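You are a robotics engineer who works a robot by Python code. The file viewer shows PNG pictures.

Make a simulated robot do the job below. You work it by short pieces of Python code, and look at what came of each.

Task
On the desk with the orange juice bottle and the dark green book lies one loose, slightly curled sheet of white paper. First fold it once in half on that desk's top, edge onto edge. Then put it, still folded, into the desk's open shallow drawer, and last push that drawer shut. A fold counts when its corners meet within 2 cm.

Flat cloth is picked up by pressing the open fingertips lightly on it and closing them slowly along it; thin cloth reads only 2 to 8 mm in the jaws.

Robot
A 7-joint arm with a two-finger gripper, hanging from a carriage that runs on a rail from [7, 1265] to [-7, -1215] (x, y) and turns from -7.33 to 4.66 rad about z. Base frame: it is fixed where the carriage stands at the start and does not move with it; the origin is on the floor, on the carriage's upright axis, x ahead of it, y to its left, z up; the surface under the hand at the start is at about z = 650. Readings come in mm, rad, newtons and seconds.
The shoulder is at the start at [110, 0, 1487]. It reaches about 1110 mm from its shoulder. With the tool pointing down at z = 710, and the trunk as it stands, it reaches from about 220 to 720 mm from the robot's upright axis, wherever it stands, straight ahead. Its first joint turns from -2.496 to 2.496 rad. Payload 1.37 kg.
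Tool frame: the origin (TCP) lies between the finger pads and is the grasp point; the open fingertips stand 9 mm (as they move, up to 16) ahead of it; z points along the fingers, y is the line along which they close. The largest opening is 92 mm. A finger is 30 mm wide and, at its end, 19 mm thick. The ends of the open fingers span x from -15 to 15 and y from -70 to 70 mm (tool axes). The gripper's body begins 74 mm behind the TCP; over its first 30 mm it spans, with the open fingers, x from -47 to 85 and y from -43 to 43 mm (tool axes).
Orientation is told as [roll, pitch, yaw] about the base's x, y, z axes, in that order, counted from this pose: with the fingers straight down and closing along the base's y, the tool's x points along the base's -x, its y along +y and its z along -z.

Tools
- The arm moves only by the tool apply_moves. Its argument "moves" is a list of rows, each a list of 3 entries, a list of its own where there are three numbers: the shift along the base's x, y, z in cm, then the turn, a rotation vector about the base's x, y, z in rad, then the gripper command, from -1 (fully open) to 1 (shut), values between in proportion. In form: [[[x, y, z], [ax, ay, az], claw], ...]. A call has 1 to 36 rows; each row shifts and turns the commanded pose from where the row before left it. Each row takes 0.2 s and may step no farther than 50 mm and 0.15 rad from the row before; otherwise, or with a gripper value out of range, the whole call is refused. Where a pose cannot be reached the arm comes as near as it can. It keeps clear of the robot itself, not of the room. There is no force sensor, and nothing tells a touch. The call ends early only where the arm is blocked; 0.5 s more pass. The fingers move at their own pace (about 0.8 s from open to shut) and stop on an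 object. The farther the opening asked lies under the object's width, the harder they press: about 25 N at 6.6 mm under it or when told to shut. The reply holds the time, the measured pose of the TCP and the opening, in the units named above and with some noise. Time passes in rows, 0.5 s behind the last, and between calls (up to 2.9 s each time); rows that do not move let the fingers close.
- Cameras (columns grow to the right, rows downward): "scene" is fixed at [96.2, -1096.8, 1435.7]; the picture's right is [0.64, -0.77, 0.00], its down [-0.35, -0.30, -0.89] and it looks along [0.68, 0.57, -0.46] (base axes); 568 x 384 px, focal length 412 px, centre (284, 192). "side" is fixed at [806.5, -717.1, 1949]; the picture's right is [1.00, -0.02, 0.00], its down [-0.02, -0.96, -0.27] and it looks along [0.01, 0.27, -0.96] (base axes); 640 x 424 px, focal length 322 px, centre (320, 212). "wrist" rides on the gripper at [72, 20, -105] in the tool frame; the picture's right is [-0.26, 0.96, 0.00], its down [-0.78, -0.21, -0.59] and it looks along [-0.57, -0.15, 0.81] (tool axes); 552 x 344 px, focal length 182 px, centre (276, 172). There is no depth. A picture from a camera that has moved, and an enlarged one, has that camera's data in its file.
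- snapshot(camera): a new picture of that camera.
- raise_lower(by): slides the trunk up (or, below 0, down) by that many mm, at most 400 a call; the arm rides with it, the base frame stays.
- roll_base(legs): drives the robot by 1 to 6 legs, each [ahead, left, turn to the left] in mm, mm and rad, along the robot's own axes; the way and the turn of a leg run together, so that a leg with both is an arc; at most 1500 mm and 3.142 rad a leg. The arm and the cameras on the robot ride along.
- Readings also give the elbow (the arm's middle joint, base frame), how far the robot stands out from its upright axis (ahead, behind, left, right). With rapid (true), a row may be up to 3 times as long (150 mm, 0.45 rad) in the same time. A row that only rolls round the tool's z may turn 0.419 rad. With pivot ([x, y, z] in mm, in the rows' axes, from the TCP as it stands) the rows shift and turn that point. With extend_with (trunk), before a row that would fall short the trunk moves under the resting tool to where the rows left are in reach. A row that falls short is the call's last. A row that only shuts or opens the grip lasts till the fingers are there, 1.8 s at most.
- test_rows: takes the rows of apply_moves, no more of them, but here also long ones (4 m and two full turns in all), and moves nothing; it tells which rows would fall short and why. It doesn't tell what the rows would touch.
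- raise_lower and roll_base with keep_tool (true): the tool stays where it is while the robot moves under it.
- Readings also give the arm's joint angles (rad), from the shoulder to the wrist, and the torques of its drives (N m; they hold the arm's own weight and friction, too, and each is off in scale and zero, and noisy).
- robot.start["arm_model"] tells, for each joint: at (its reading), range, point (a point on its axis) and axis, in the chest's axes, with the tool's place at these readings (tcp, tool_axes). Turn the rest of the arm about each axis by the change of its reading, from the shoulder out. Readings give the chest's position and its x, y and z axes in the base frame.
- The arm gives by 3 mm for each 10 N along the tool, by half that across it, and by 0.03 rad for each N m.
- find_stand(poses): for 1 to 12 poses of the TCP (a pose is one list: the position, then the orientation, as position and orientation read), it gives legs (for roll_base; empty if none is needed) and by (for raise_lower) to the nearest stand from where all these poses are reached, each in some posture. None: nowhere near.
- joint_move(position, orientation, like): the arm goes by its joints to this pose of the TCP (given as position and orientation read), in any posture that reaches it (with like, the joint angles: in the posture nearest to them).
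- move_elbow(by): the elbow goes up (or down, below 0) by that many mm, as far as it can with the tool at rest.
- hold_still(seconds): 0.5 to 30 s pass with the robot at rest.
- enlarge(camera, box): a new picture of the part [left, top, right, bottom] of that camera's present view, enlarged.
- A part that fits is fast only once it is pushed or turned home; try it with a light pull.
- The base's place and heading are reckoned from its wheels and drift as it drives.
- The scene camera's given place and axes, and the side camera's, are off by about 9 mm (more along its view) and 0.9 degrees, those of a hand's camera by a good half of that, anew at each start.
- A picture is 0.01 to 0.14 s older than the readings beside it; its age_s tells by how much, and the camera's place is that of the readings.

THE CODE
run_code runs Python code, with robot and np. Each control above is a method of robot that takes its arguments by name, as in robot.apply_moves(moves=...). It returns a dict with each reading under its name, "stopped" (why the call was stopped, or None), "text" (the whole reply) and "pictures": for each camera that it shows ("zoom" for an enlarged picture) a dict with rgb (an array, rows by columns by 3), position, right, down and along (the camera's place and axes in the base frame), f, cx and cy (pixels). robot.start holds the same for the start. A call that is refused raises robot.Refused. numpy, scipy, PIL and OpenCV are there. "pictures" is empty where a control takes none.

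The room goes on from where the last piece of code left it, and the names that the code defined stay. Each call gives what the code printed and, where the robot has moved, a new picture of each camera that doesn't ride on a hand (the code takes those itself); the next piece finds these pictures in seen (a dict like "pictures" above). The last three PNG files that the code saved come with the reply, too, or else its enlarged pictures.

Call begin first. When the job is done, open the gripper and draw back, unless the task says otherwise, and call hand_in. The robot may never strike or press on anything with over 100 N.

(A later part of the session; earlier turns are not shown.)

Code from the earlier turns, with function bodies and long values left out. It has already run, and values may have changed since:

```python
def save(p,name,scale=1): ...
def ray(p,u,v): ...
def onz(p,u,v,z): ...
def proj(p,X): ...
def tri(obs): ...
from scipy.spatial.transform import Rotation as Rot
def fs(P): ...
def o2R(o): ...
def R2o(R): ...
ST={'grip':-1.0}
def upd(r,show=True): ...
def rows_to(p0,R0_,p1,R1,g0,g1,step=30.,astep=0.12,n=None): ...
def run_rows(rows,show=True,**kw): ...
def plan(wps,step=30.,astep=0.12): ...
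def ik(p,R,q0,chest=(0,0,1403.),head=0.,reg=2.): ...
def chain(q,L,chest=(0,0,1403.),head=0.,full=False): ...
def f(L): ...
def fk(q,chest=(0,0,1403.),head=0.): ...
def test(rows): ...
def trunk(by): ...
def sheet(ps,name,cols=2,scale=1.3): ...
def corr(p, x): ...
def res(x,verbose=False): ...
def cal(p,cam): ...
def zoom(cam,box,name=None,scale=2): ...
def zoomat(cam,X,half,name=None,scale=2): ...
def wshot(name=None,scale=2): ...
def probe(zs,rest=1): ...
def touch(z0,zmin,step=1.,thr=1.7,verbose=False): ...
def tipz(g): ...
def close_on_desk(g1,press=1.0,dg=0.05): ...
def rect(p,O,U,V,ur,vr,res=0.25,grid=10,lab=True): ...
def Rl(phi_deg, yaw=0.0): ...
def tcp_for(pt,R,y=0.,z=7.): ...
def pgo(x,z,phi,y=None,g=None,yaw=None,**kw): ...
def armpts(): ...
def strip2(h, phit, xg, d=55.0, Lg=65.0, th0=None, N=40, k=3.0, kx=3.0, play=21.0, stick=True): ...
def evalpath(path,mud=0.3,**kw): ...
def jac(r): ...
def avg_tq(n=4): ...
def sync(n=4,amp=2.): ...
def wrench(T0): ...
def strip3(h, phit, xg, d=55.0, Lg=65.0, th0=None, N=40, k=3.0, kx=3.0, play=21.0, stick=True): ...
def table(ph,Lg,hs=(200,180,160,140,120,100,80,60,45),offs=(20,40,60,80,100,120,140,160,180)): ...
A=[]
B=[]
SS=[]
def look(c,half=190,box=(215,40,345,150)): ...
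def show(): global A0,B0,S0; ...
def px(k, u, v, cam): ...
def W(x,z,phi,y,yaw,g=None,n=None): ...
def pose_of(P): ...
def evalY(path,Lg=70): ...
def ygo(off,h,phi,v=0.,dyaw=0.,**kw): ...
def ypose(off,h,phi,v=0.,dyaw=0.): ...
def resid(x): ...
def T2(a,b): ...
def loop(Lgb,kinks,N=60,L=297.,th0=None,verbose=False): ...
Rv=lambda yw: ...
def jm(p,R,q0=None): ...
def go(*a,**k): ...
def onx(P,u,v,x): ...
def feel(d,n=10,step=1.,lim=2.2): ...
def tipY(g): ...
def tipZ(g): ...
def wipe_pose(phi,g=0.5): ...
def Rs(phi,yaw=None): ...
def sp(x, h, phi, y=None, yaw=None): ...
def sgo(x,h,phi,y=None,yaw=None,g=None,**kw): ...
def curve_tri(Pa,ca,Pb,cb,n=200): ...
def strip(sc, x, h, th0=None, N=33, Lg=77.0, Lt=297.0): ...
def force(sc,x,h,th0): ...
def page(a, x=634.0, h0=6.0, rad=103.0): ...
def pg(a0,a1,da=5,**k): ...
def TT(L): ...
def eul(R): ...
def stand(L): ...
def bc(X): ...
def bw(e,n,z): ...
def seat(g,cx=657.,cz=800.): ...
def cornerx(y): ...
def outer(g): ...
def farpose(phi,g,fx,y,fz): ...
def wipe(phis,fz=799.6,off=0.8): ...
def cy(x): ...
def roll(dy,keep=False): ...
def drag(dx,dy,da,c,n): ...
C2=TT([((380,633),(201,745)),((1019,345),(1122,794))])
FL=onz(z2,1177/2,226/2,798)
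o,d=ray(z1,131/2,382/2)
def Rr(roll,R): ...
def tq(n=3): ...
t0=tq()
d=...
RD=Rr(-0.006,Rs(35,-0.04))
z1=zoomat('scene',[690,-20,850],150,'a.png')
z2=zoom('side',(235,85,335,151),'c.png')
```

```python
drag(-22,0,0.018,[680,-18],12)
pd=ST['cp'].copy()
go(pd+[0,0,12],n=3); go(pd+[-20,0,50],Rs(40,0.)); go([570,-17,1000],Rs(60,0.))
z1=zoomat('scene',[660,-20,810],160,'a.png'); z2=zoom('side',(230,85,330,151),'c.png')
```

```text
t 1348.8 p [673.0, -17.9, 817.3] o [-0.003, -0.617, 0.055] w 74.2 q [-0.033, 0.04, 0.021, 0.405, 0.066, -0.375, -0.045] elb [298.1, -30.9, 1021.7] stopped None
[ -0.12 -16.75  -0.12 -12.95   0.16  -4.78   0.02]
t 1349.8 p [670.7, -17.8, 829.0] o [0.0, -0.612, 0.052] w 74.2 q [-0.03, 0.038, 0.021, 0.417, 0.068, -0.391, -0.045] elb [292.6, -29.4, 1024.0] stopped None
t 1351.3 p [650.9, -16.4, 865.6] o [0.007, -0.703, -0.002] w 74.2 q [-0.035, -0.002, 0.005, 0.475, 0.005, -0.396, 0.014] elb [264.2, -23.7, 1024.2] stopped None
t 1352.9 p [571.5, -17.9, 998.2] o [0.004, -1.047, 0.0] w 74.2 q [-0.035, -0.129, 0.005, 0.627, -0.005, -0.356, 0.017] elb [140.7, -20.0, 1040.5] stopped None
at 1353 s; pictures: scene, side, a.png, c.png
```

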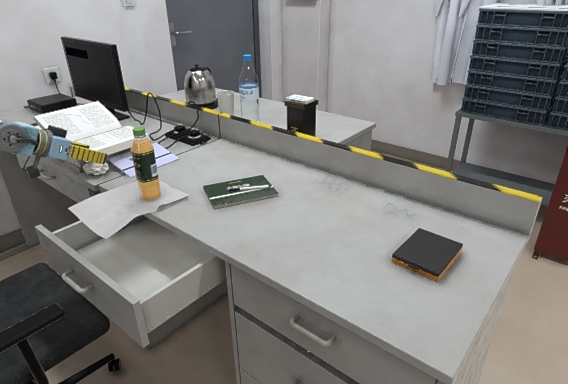

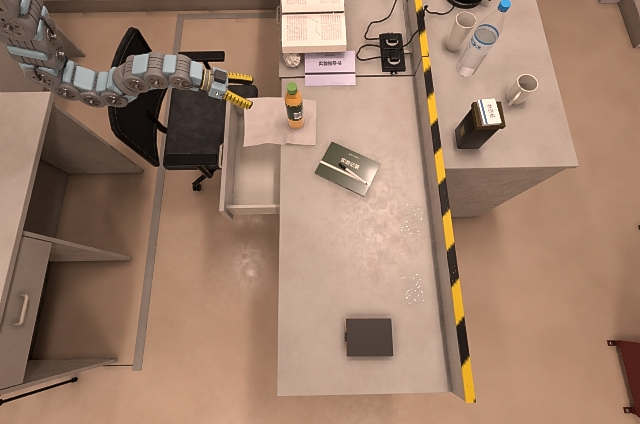

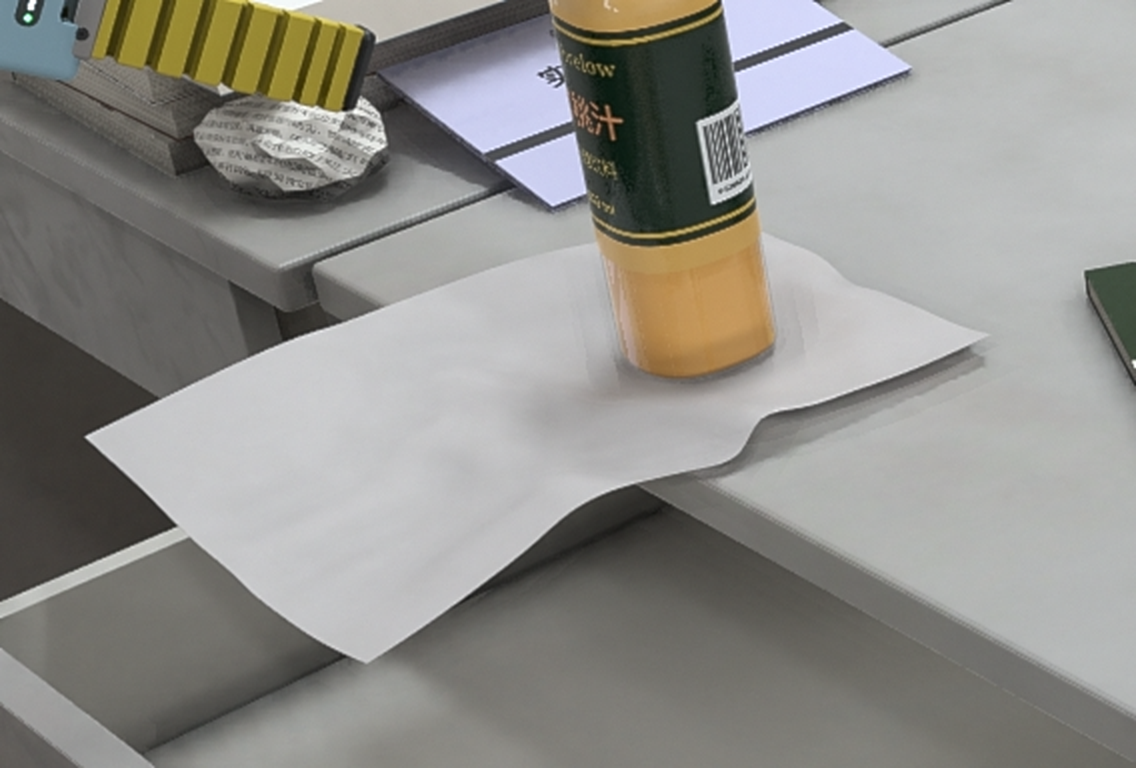

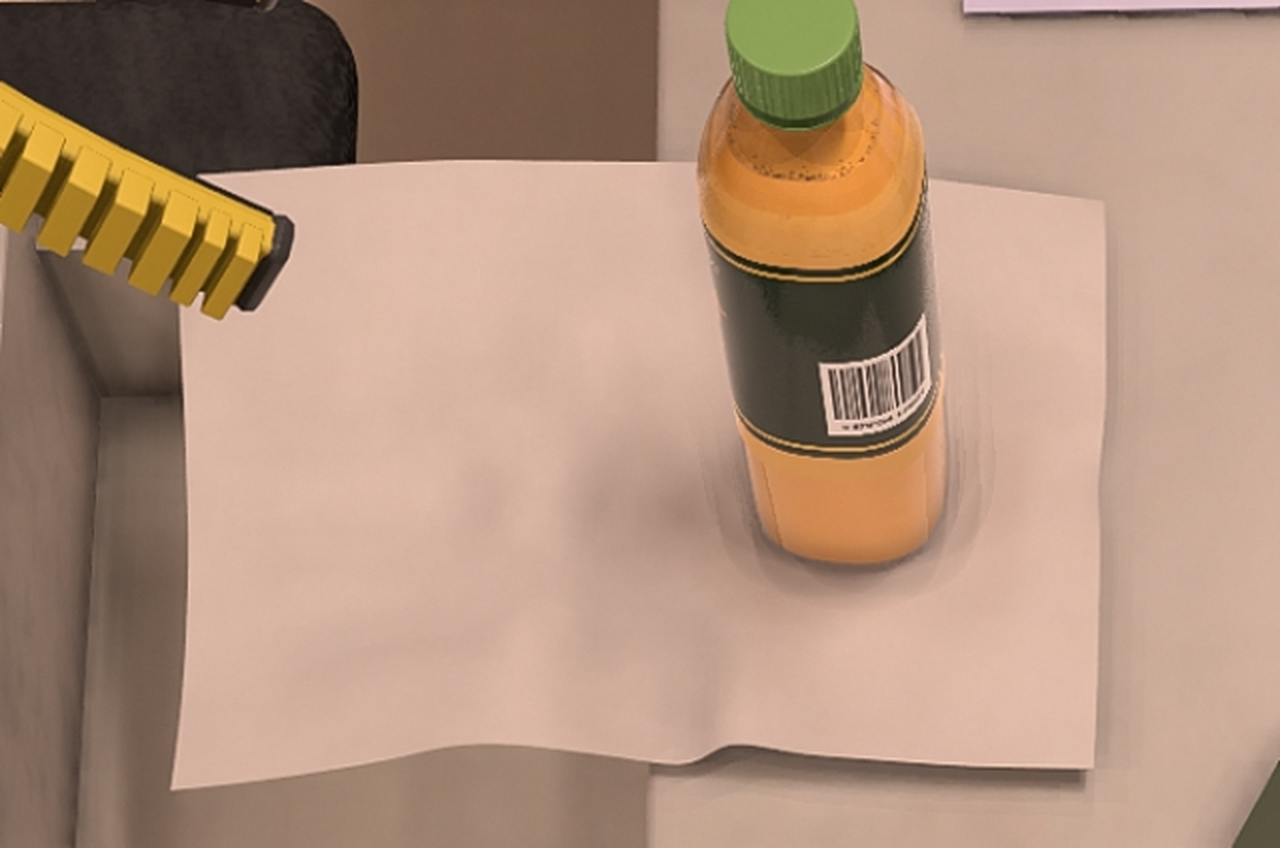

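```python
C2=TT([((366,663),(171,790)),((991,336),(1093,769))])
FL=onz(z2,1105/2,201/2,798); print(FL)
E=curve_tri(z1,[(366,663),(420,625),(480,584),(530,545),(565,516),(595,497),(630,486),(680,474),(725,463),(742,452),(752,428),(770,414),(810,406),(870,385),(930,360),(991,336)],z2,[(171,790),(250,780),(350,765),(420,751),(470,744),(520,745),(580,753),(640,762),(680,764),(705,757),(720,748),(740,744),(790,750),(860,759),(930,765),(1000,768),(1093,769)])
print(E)
EL=curve_tri(z1,[(85,437),(150,406),(220,373),(280,345),(330,326),(400,300),(470,274),(520,260),(590,243)],z2,[(210,173),(290,169),(370,164),(450,160),(550,161),(650,162),(695,162)])
print(EL)
o,d=ray(z1,85/2,437/2)
for z in (810,820,830):
    X=o+d*(z-o[2])/d[2]; print(X.round(1),np.linalg.norm(X-C2[0]).round(1),np.linalg.norm(X-FL).round(1),(proj(z2,X)*2).round())
print('desk edge',onz(z2,658/2,100/2,800),onz(z2,648/2,820/2,800))
```

```text
[[ 510.8 -113.9  790.     0.2]
 [ 797.6 -124.5  809.1    0.2]]
[805.651  82.977 798.   ]
[[ 510.8 -113.9  790.     0.2]
 [ 536.8 -114.5  796.     0.2]
 [ 568.6 -113.   801.6    0. ]
 [ 591.2 -111.9  807.3    0. ]
 [ 607.2 -112.   811.2    0. ]
 [ 622.6 -112.9  811.3    0.4]
 [ 640.4 -114.4  808.3    0. ]
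 [ 658.4 -116.2  805.2    0.4]
 [ 670.6 -116.6  803.9    0. ]
 [ 678.8 -117.   808.7    0. ]
 [ 683.9 -116.6  813.5    0. ]
 [ 690.1 -116.   814.7    0. ]
 [ 705.3 -117.5  812.6    0.4]
 [ 726.3 -119.7  810.7    0.6]
 [ 747.8 -122.7  811.     0. ]
 [ 769.2 -124.3  810.8    0.2]
 [ 797.6 -124.5  809.1    0.2]]
[[520.9  89.8 814.2   0. ]
 [546.8  88.9 816.5   0.2]
 [572.6  88.7 818.5   0.2]
 [598.1  88.6 819.9   0.4]
 [629.9  87.4 819.9   0.4]
 [661.5  86.4 819.6   0.4]
 [675.9  85.9 819.5   0.2]]
[512.9  96.3 810. ] 211.2 293.3 [189. 164.]
[506.2  77.  820. ] 193.3 300.4 [158. 198.]
[499.4  57.7 830. ] 176.6 308.9 [126. 233.]
desk edge [661.652 123.17  800.   ] [ 660.429 -133.3    800.   ]
at 1353 s; pictures: none, as the robot has not moved
```

```python
RW=Rs(20,-0.005)
go([625,-15,900],RW,g=-0.9)
LC=[660,-20,790]; BX=(230,85,330,151)
A.clear();B.clear();SS.clear()
go([630,-15,840],RW,step=20)
for p in ([631,-15,816],[631,-15,803],[632,-15,792]):
    go(p,RW,step=6); look(LC,150,BX)
show()
```

```text
t 1355.0 p [627.2, -15.5, 898.3] o [0.001, -0.354, -0.002] w 87.8 q [-0.035, 0.051, 0.003, 0.508, 0.005, -0.609, 0.012] elb [322.7, -19.5, 1064.5] stopped None
t 1356.3 p [631.0, -16.4, 840.1] o [0.001, -0.354, -0.002] w 87.8 q [-0.035, 0.052, 0.003, 0.452, 0.005, -0.536, 0.012] elb [318.9, -19.5, 1043.7] stopped None
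t 1357.7 p [631.0, -16.9, 816.4] o [0.001, -0.354, -0.002] w 87.8 q [-0.033, 0.054, 0.003, 0.428, 0.005, -0.506, 0.01] elb [318.5, -18.0, 1034.9] stopped None
t 1358.8 p [632.2, -16.8, 803.4] o [0.003, -0.354, -0.003] w 87.8 q [-0.035, 0.054, 0.002, 0.414, 0.003, -0.489, 0.012] elb [314.3, -17.6, 1032.4] stopped None
t 1360.0 p [632.8, -16.3, 793.0] o [0.004, -0.354, -0.003] w 87.8 q [-0.033, 0.058, 0.003, 0.401, 0.005, -0.475, 0.01] elb [315.1, -18.7, 1029.7] stopped None
at 1360 s; pictures: scene, side, a.png, b.png, c.png
```

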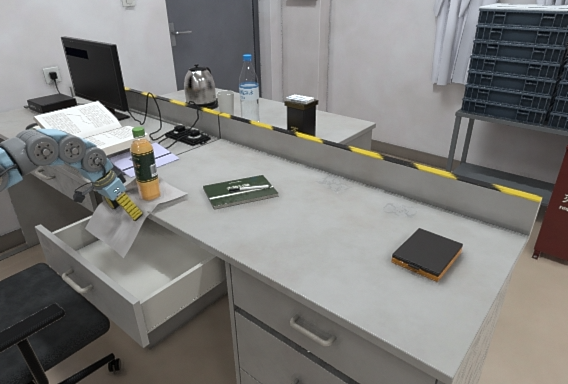

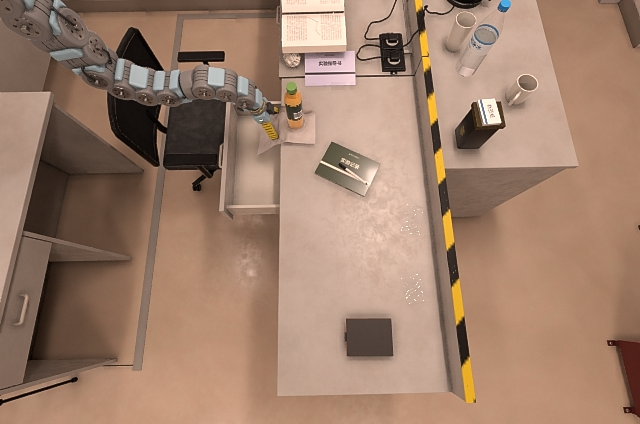

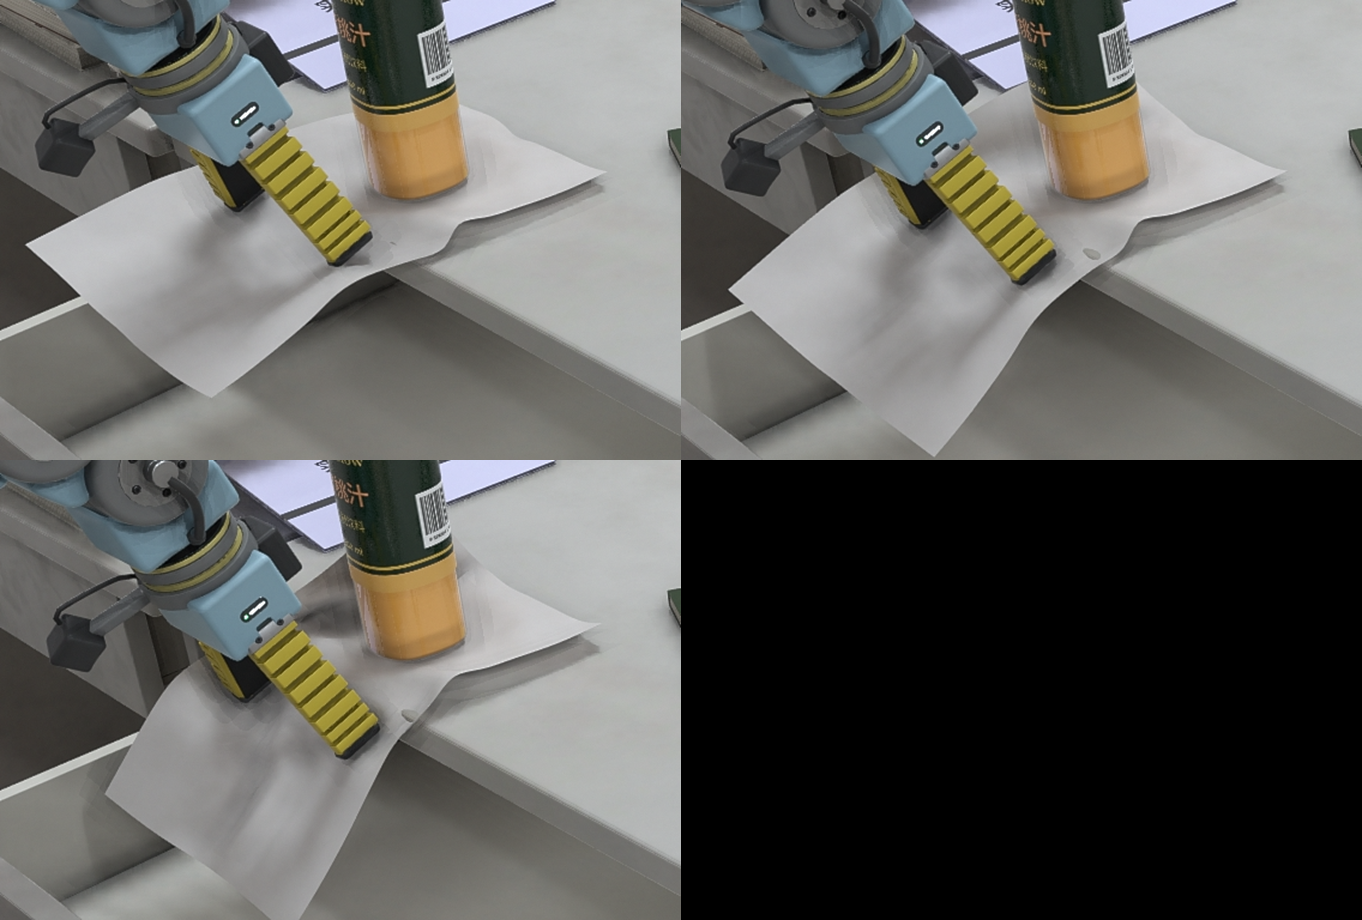

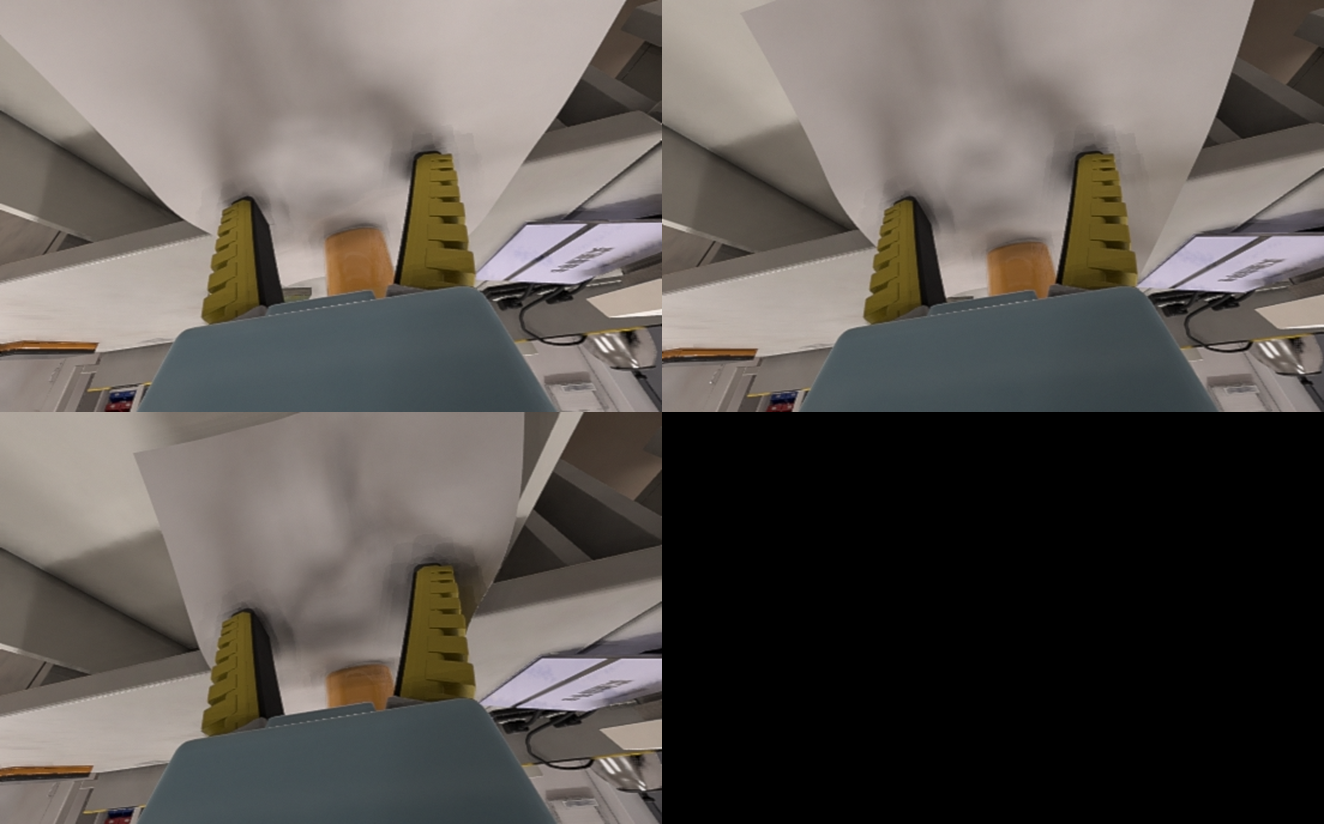

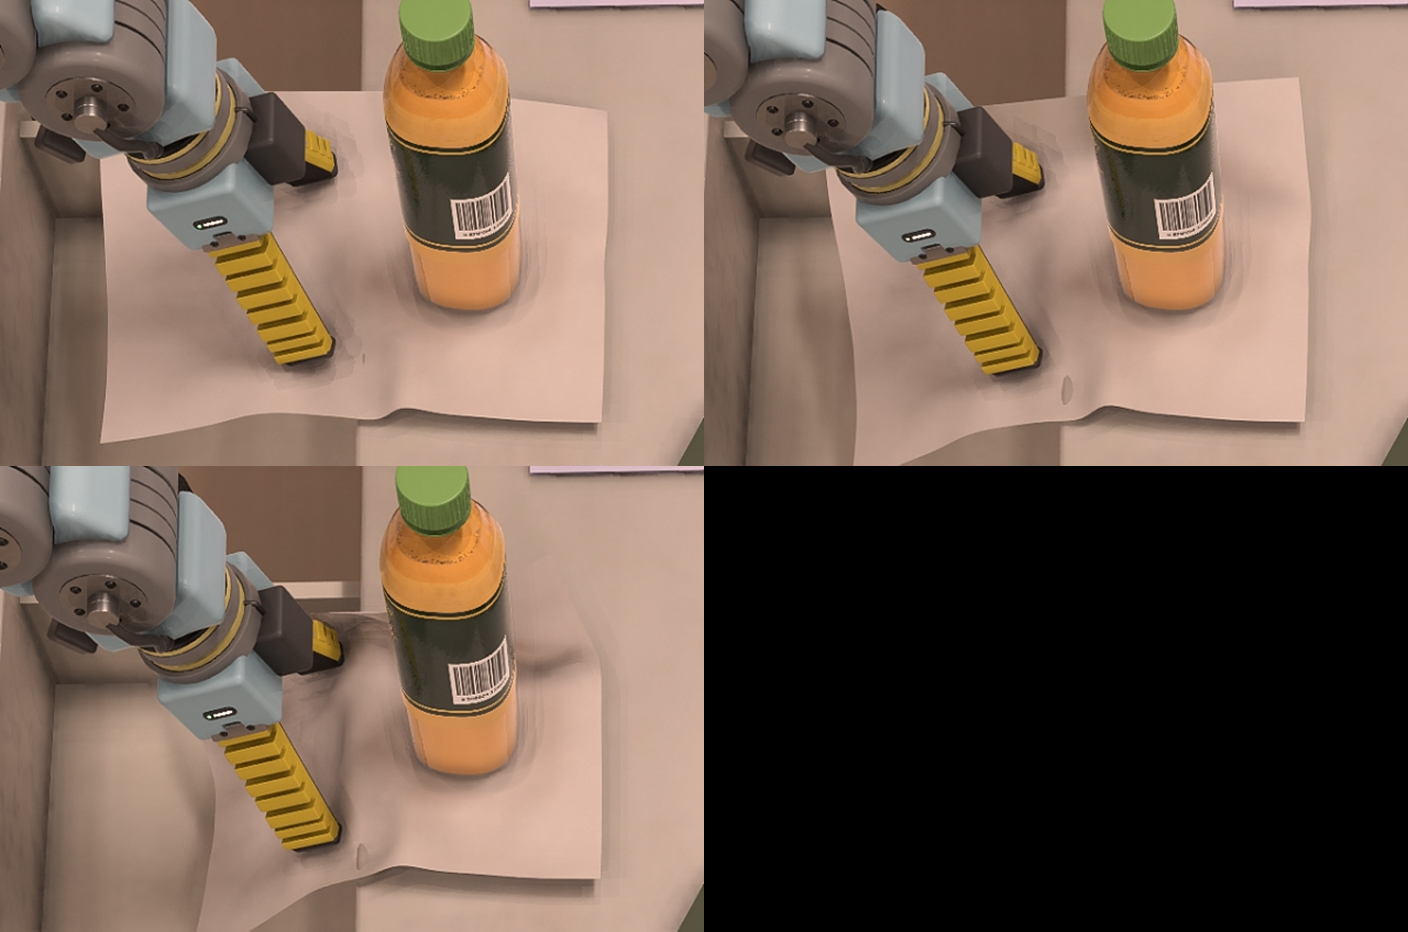

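```python
z1=zoomat('scene',[670,-10,790],170,'a.png'); z2=zoom('side',(240,80,340,146),'c.png'); w=wshot('w.png')
```

```text
at 1360 s; pictures: a.png, c.png, w.png
```

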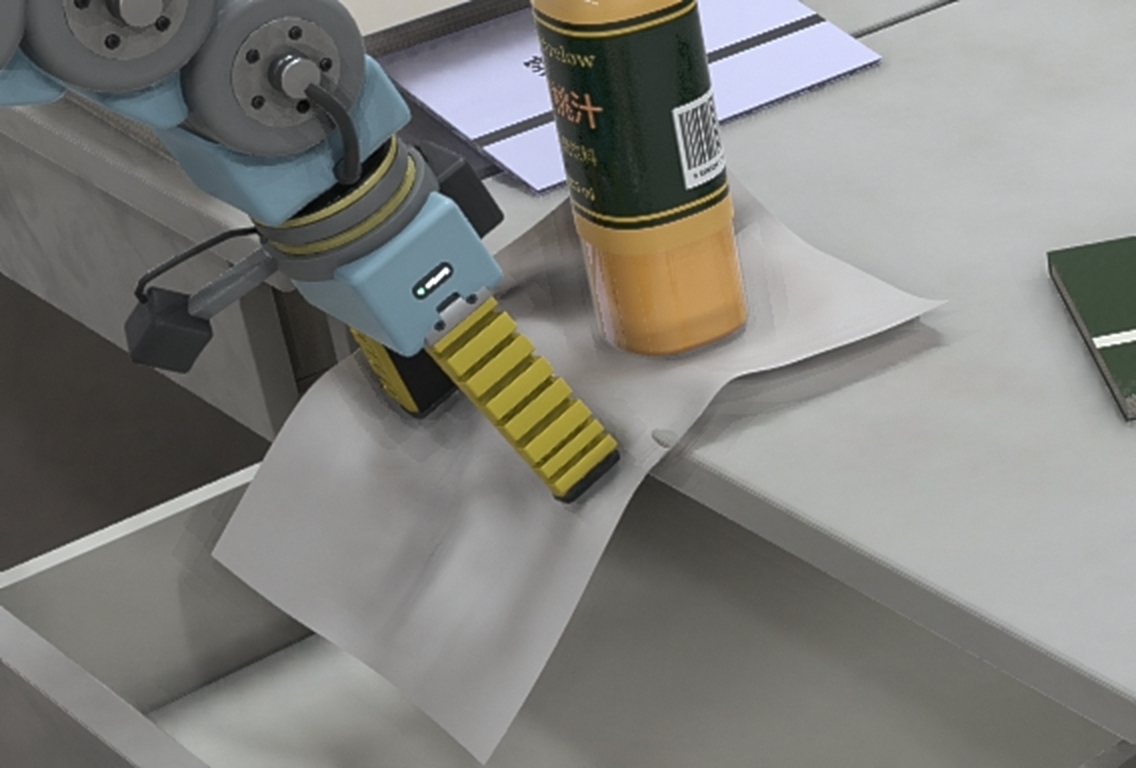

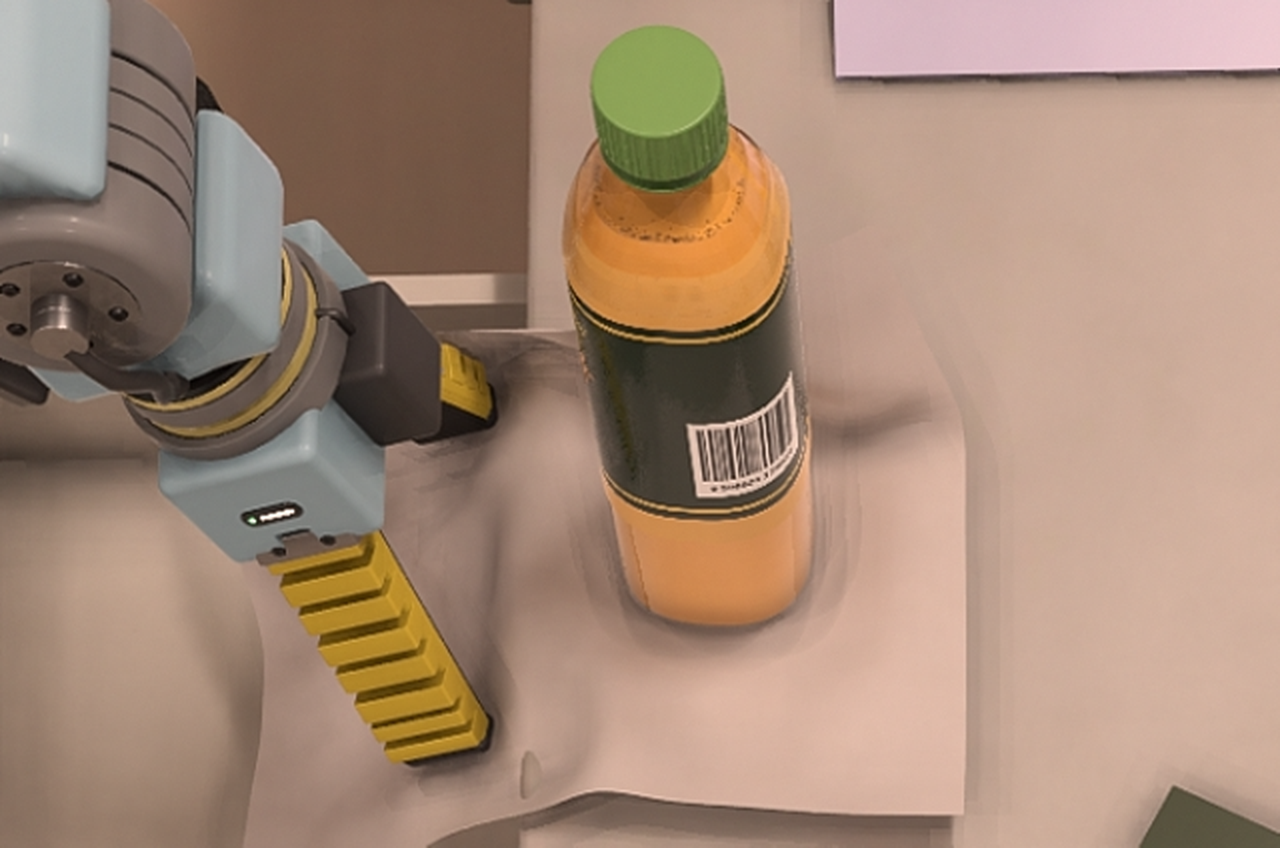

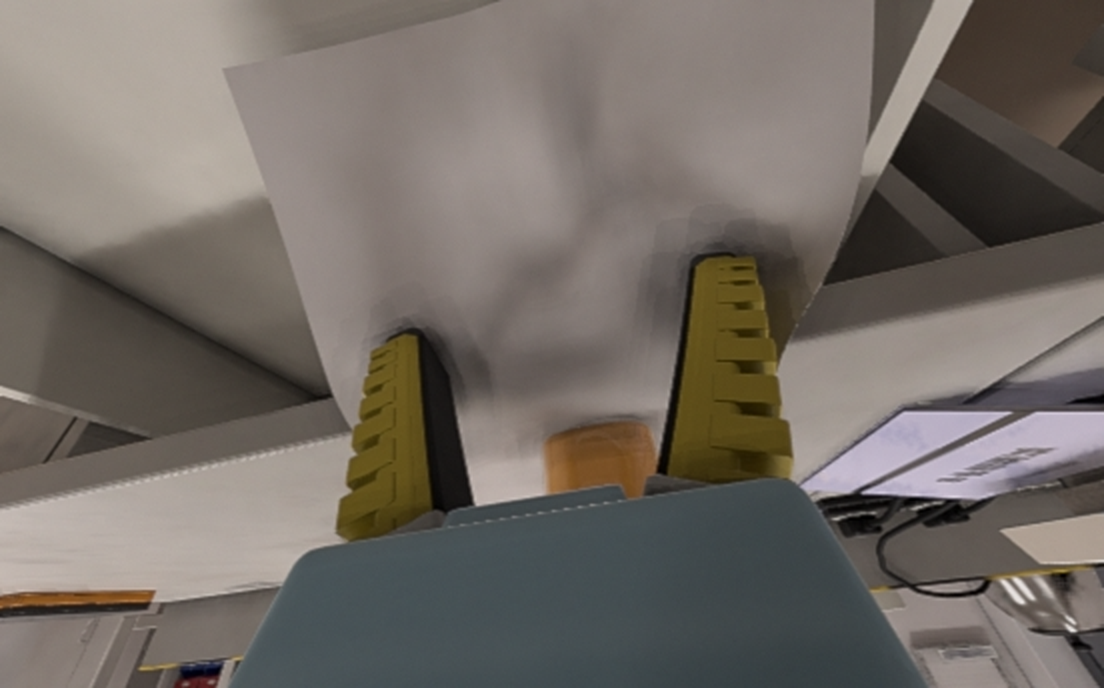

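```python
go([630,-15,835],RW,step=8)
go([600,-15,900],Rs(35,0.)); go([570,-17,1000],Rs(60,0.))
z1=zoomat('scene',[660,-20,810],160,'a.png'); z2=zoom('side',(230,85,330,151),'c.png')
```

```text
t 1361.6 p [631.3, -15.9, 835.2] o [0.002, -0.354, -0.001] w 87.8 q [-0.035, 0.051, 0.002, 0.447, 0.003, -0.529, 0.012] elb [317.4, -18.7, 1041.1] stopped None
t 1363.6 p [600.6, -16.1, 899.4] o [0.002, -0.616, -0.001] w 87.8 q [-0.037, -0.033, 0.003, 0.55, -0.002, -0.494, 0.014] elb [236.2, -18.1, 1036.0] stopped None
t 1364.9 p [570.3, -19.2, 1000.2] o [0.006, -1.044, -0.003] w 87.8 q [-0.031, -0.129, 0.003, 0.628, -0.005, -0.36, 0.016] elb [141.2, -19.7, 1036.4] stopped None
at 1365 s; pictures: scene, side, a.png, c.png
```

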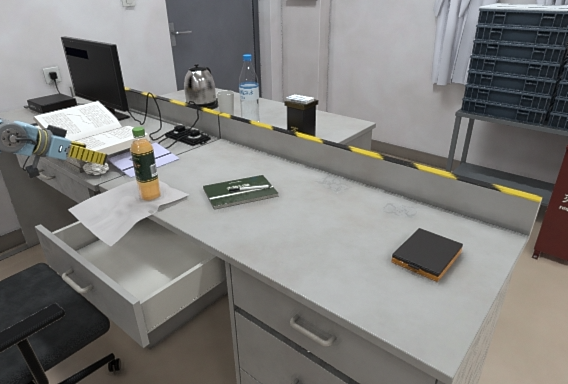

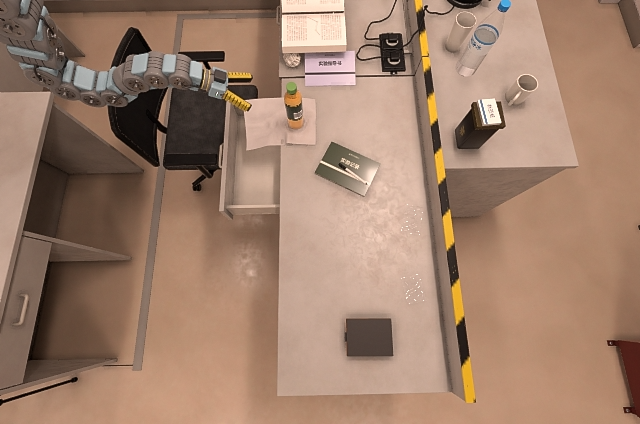

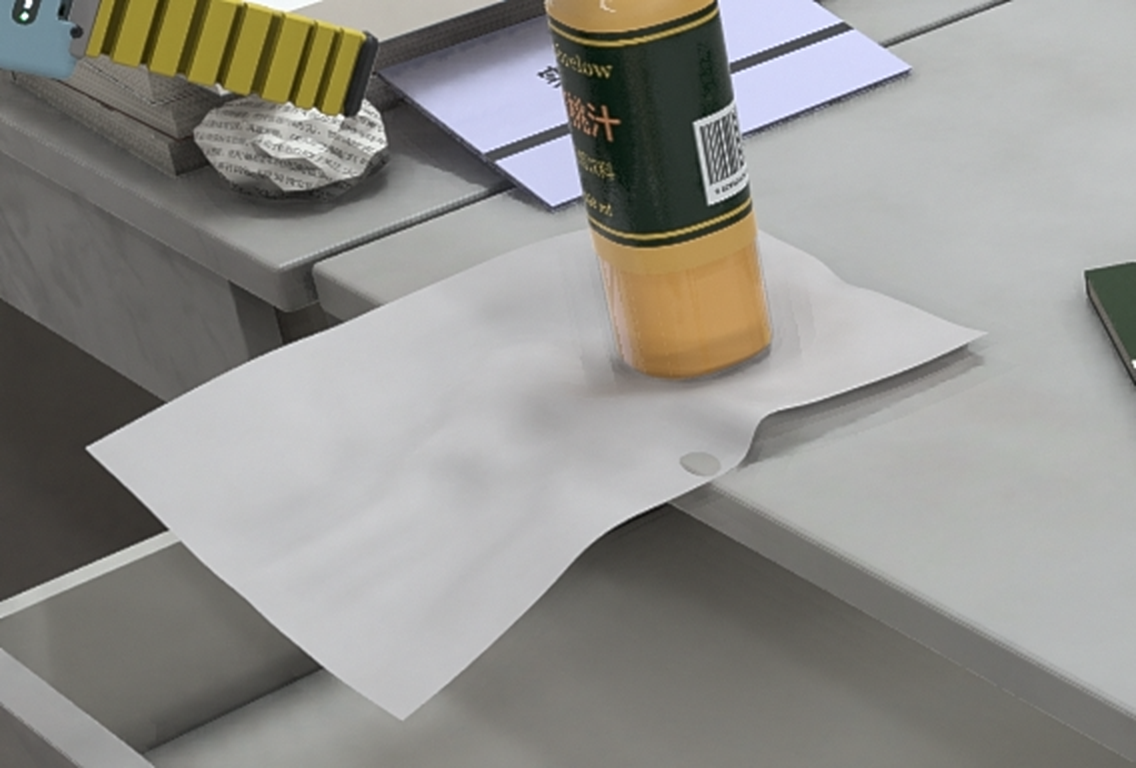

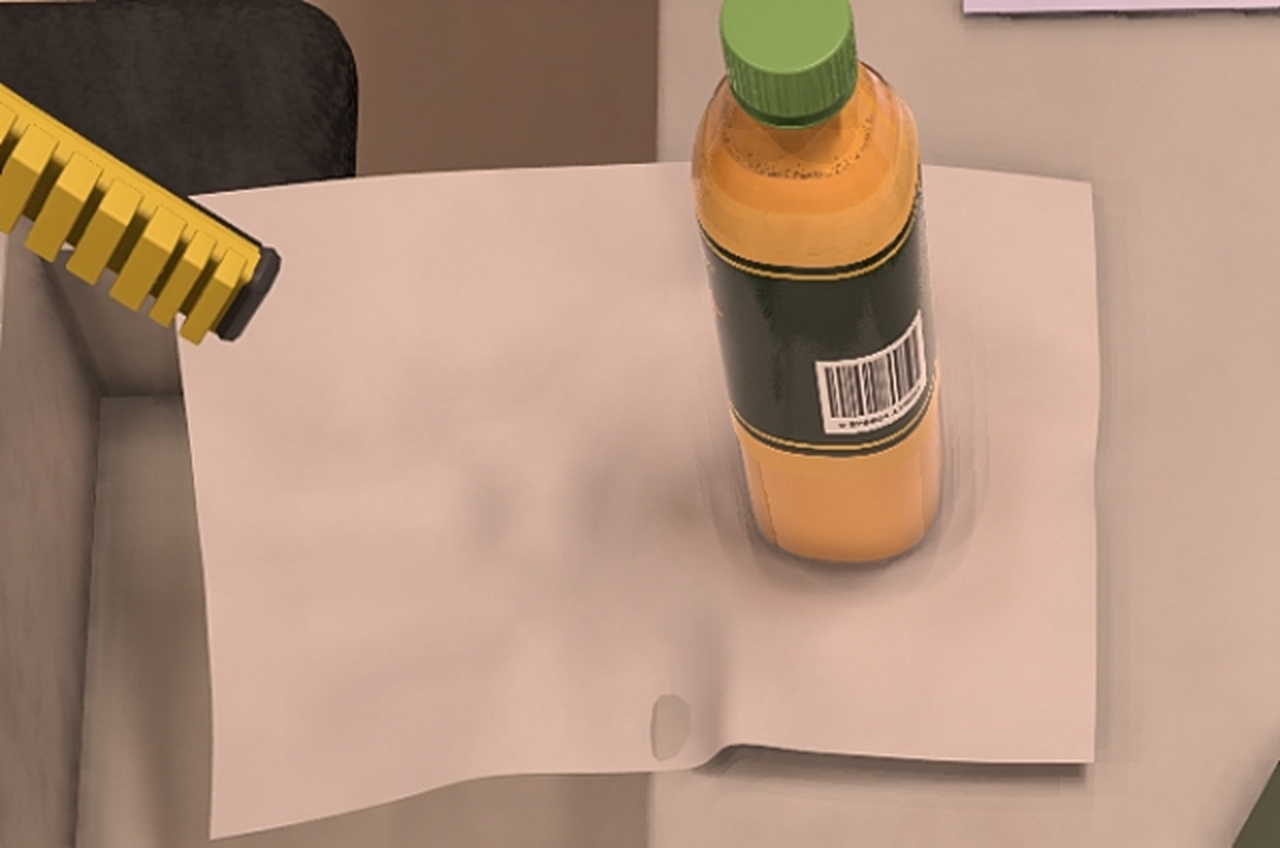

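```python
DY=-0.005; VX=660.3; SY=74.
go([570,20,980],Rl(55,DY),g=0.15)
jm([570,20,980],Rl(55,DY),[0,-0.1,0,0.55,0,-0.3,1.57]); sync()
p,R=farpose(15,0.15,VX+22.8,SY,835); print(p)
go([620,SY,900],Rl(25,DY)); go(p,R,step=20)
t0=tq()
LC=[660,40,800]; BX=(240,75,330,135)
z1=zoomat('scene',LC,130,'a.png'); z2=zoom('side',BX,'c.png'); w=wshot('w.png')
```

```text
t 1368.1 p [571.8, 17.6, 979.3] o [0.965, 0.003, -1.579] w 39.3 q [-0.169, -0.106, -0.527, 0.616, -0.386, -0.321, 0.822] elb [167.3, 134.1, 1106.5] stopped None
like [-0.21 -0.12 -0.04  0.62 -0.19 -0.39  1.67] 0.01
t 1370.6 p [569.7, 19.8, 978.5] o [0.958, 0.002, -1.576] w 39.3 q [-0.213, -0.115, -0.087, 0.62, -0.22, -0.387, 1.604] elb [153.9, 15.7, 1040.2] stopped None
sync [ 0.275 -0.55   0.625] [0.507 0.357 0.334] [0.    0.    0.001]
[657.975  74.    843.383]
t 1374.7 p [619.4, 74.4, 900.5] o [0.435, -0.002, -1.577] w 39.3 q [-0.223, 0.035, -0.103, 0.511, -0.286, -0.569, 1.649] elb [294.7, 57.3, 1059.6] stopped None
t 1376.1 p [656.6, 75.4, 844.3] o [0.269, -0.004, -1.582] w 39.3 q [-0.119, 0.108, -0.112, 0.396, -0.257, -0.548, 1.665] elb [363.6, 56.1, 1068.1] stopped None
at 1378 s; pictures: scene, side, a.png, c.png, w.png
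```

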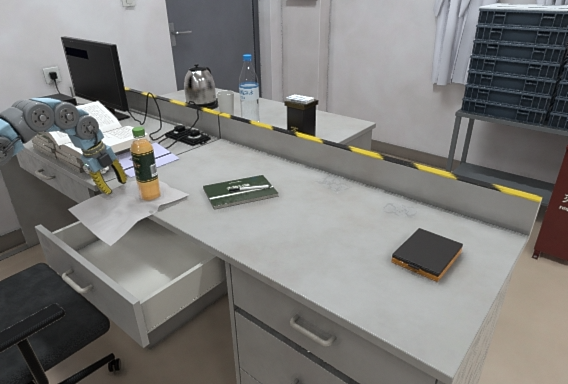

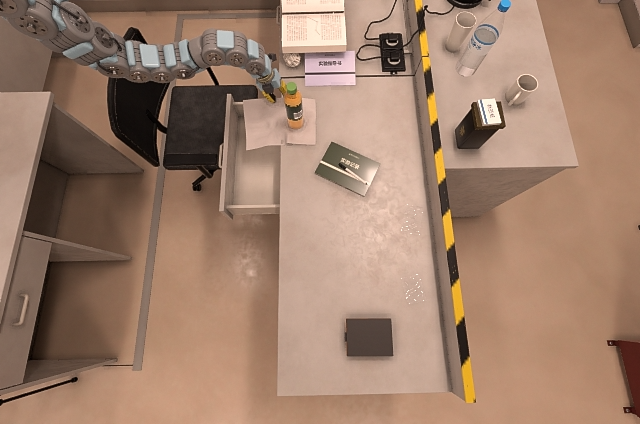

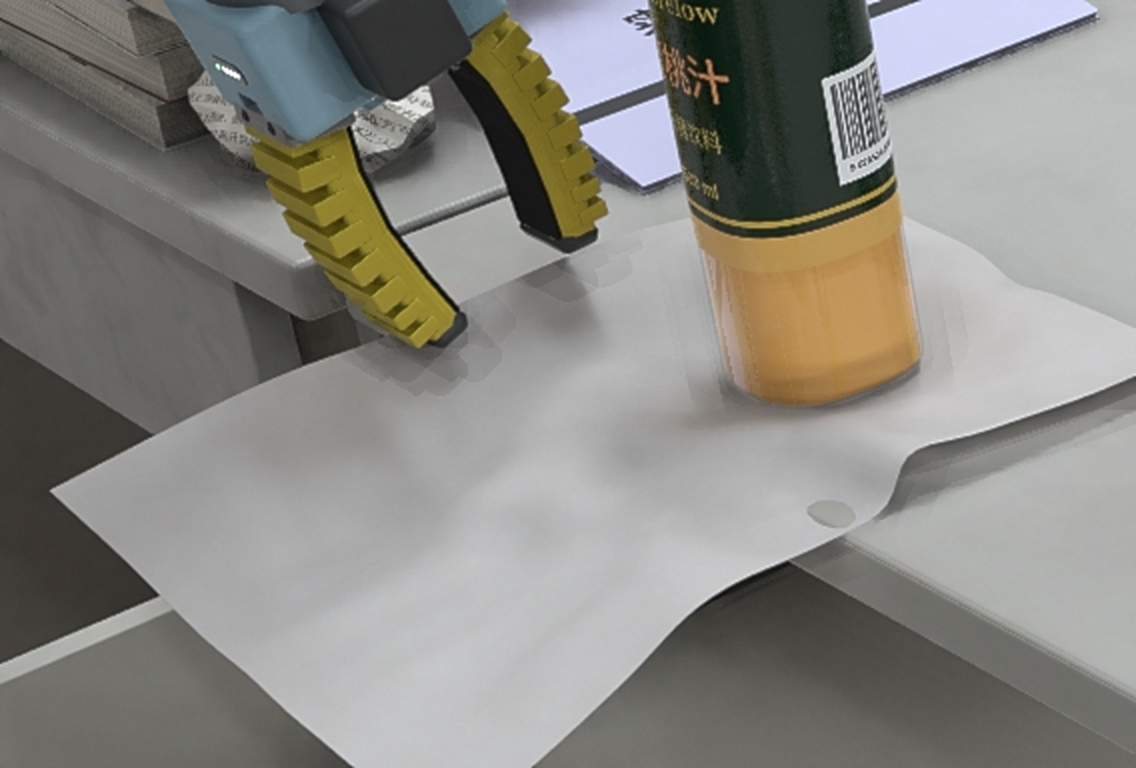

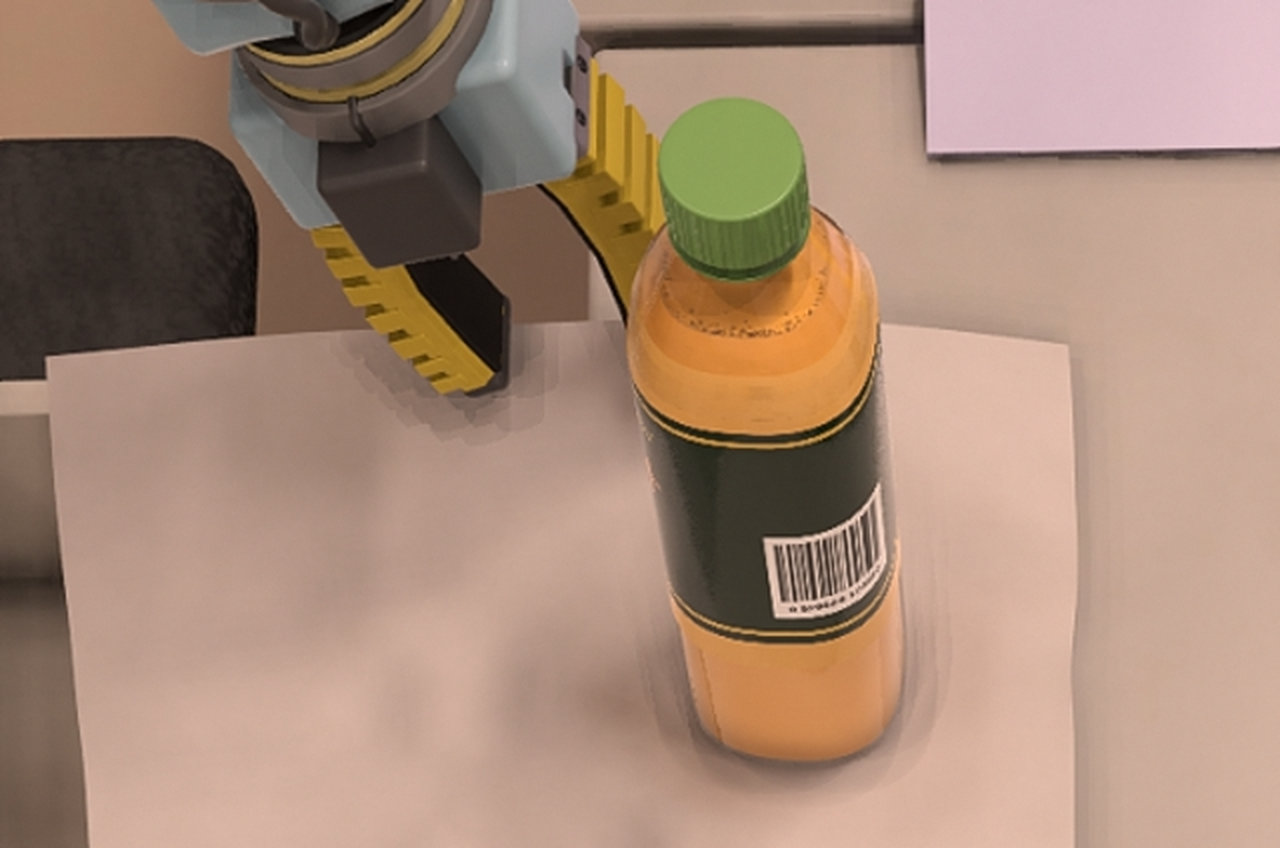

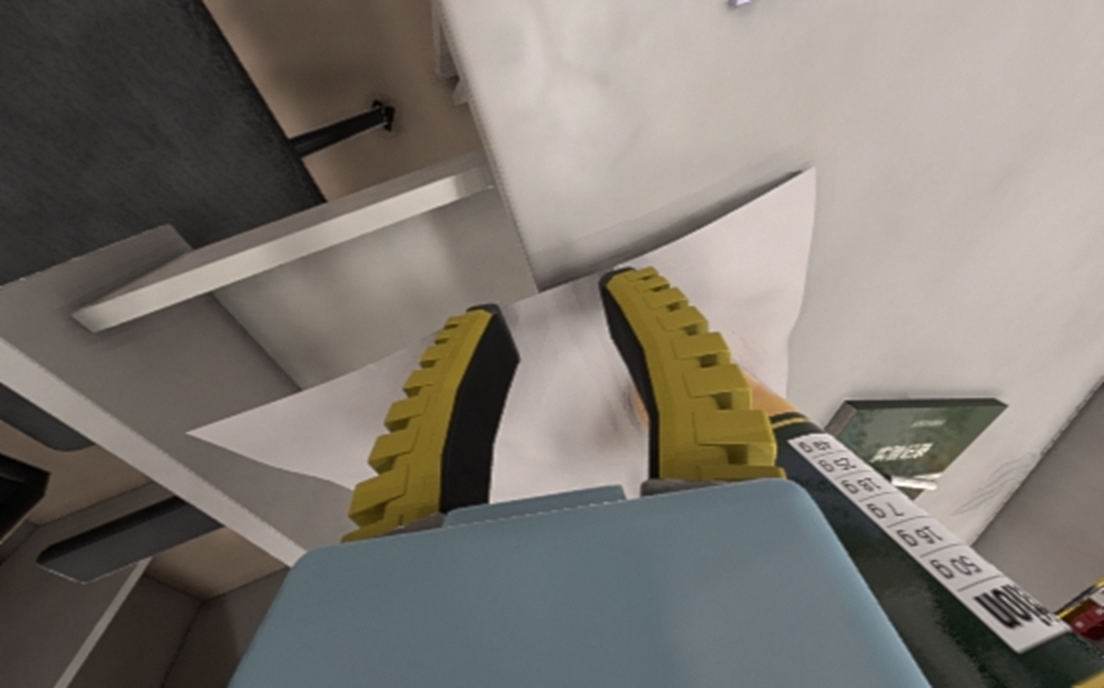

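```python
A.clear();B.clear();SS.clear()
go(*farpose(10,0.15,VX+22.8,SY,815),step=10)
go(*farpose(10,0.15,VX+22.8,SY,803),step=4); print((np.array(ST['r']['joint torques'])-t0).round(2))
wipe([10]); look(LC,150,BX)
wipe([13,16,19,22,25]); look(LC,150,BX)
show()
```

```text
t 1378.8 p [659.1, 74.3, 825.6] o [0.18, -0.003, -1.571] w 39.3 q [-0.087, 0.134, -0.113, 0.354, -0.237, -0.55, 1.665] elb [385.2, 52.9, 1072.0] stopped None
t 1380.1 p [657.9, 72.7, 815.7] o [0.18, -0.003, -1.571] w 39.3 q [-0.08, 0.136, -0.113, 0.344, -0.236, -0.536, 1.67] elb [386.9, 52.9, 1071.0] stopped None
[ 0.08  0.35 -0.61 -0.54  0.07 -0.06 -0.03]
t 1381.1 p [658.9, 73.6, 811.5] o [0.18, -0.001, -1.571] w 39.3 q [-0.079, 0.136, -0.113, 0.34, -0.236, -0.531, 1.67] elb [385.1, 52.1, 1069.8] stopped None
[-0.07 -2.88 -0.14 -3.14  0.1  -0.48 -0.04] [658.8  74.  810.1]
t 1382.3 p [659.2, 73.0, 806.0] o [0.437, 0.0, -1.572] w 33.8 q [-0.113, 0.073, -0.112, 0.38, -0.267, -0.436, 1.676] elb [325.9, 52.4, 1037.9] stopped None
[ 0.1  -6.5  -0.38 -6.5   0.1  -2.62 -0.02] [659.1  74.  804. ]
at 1383 s; pictures: scene, side, a.png, b.png, c.png
```

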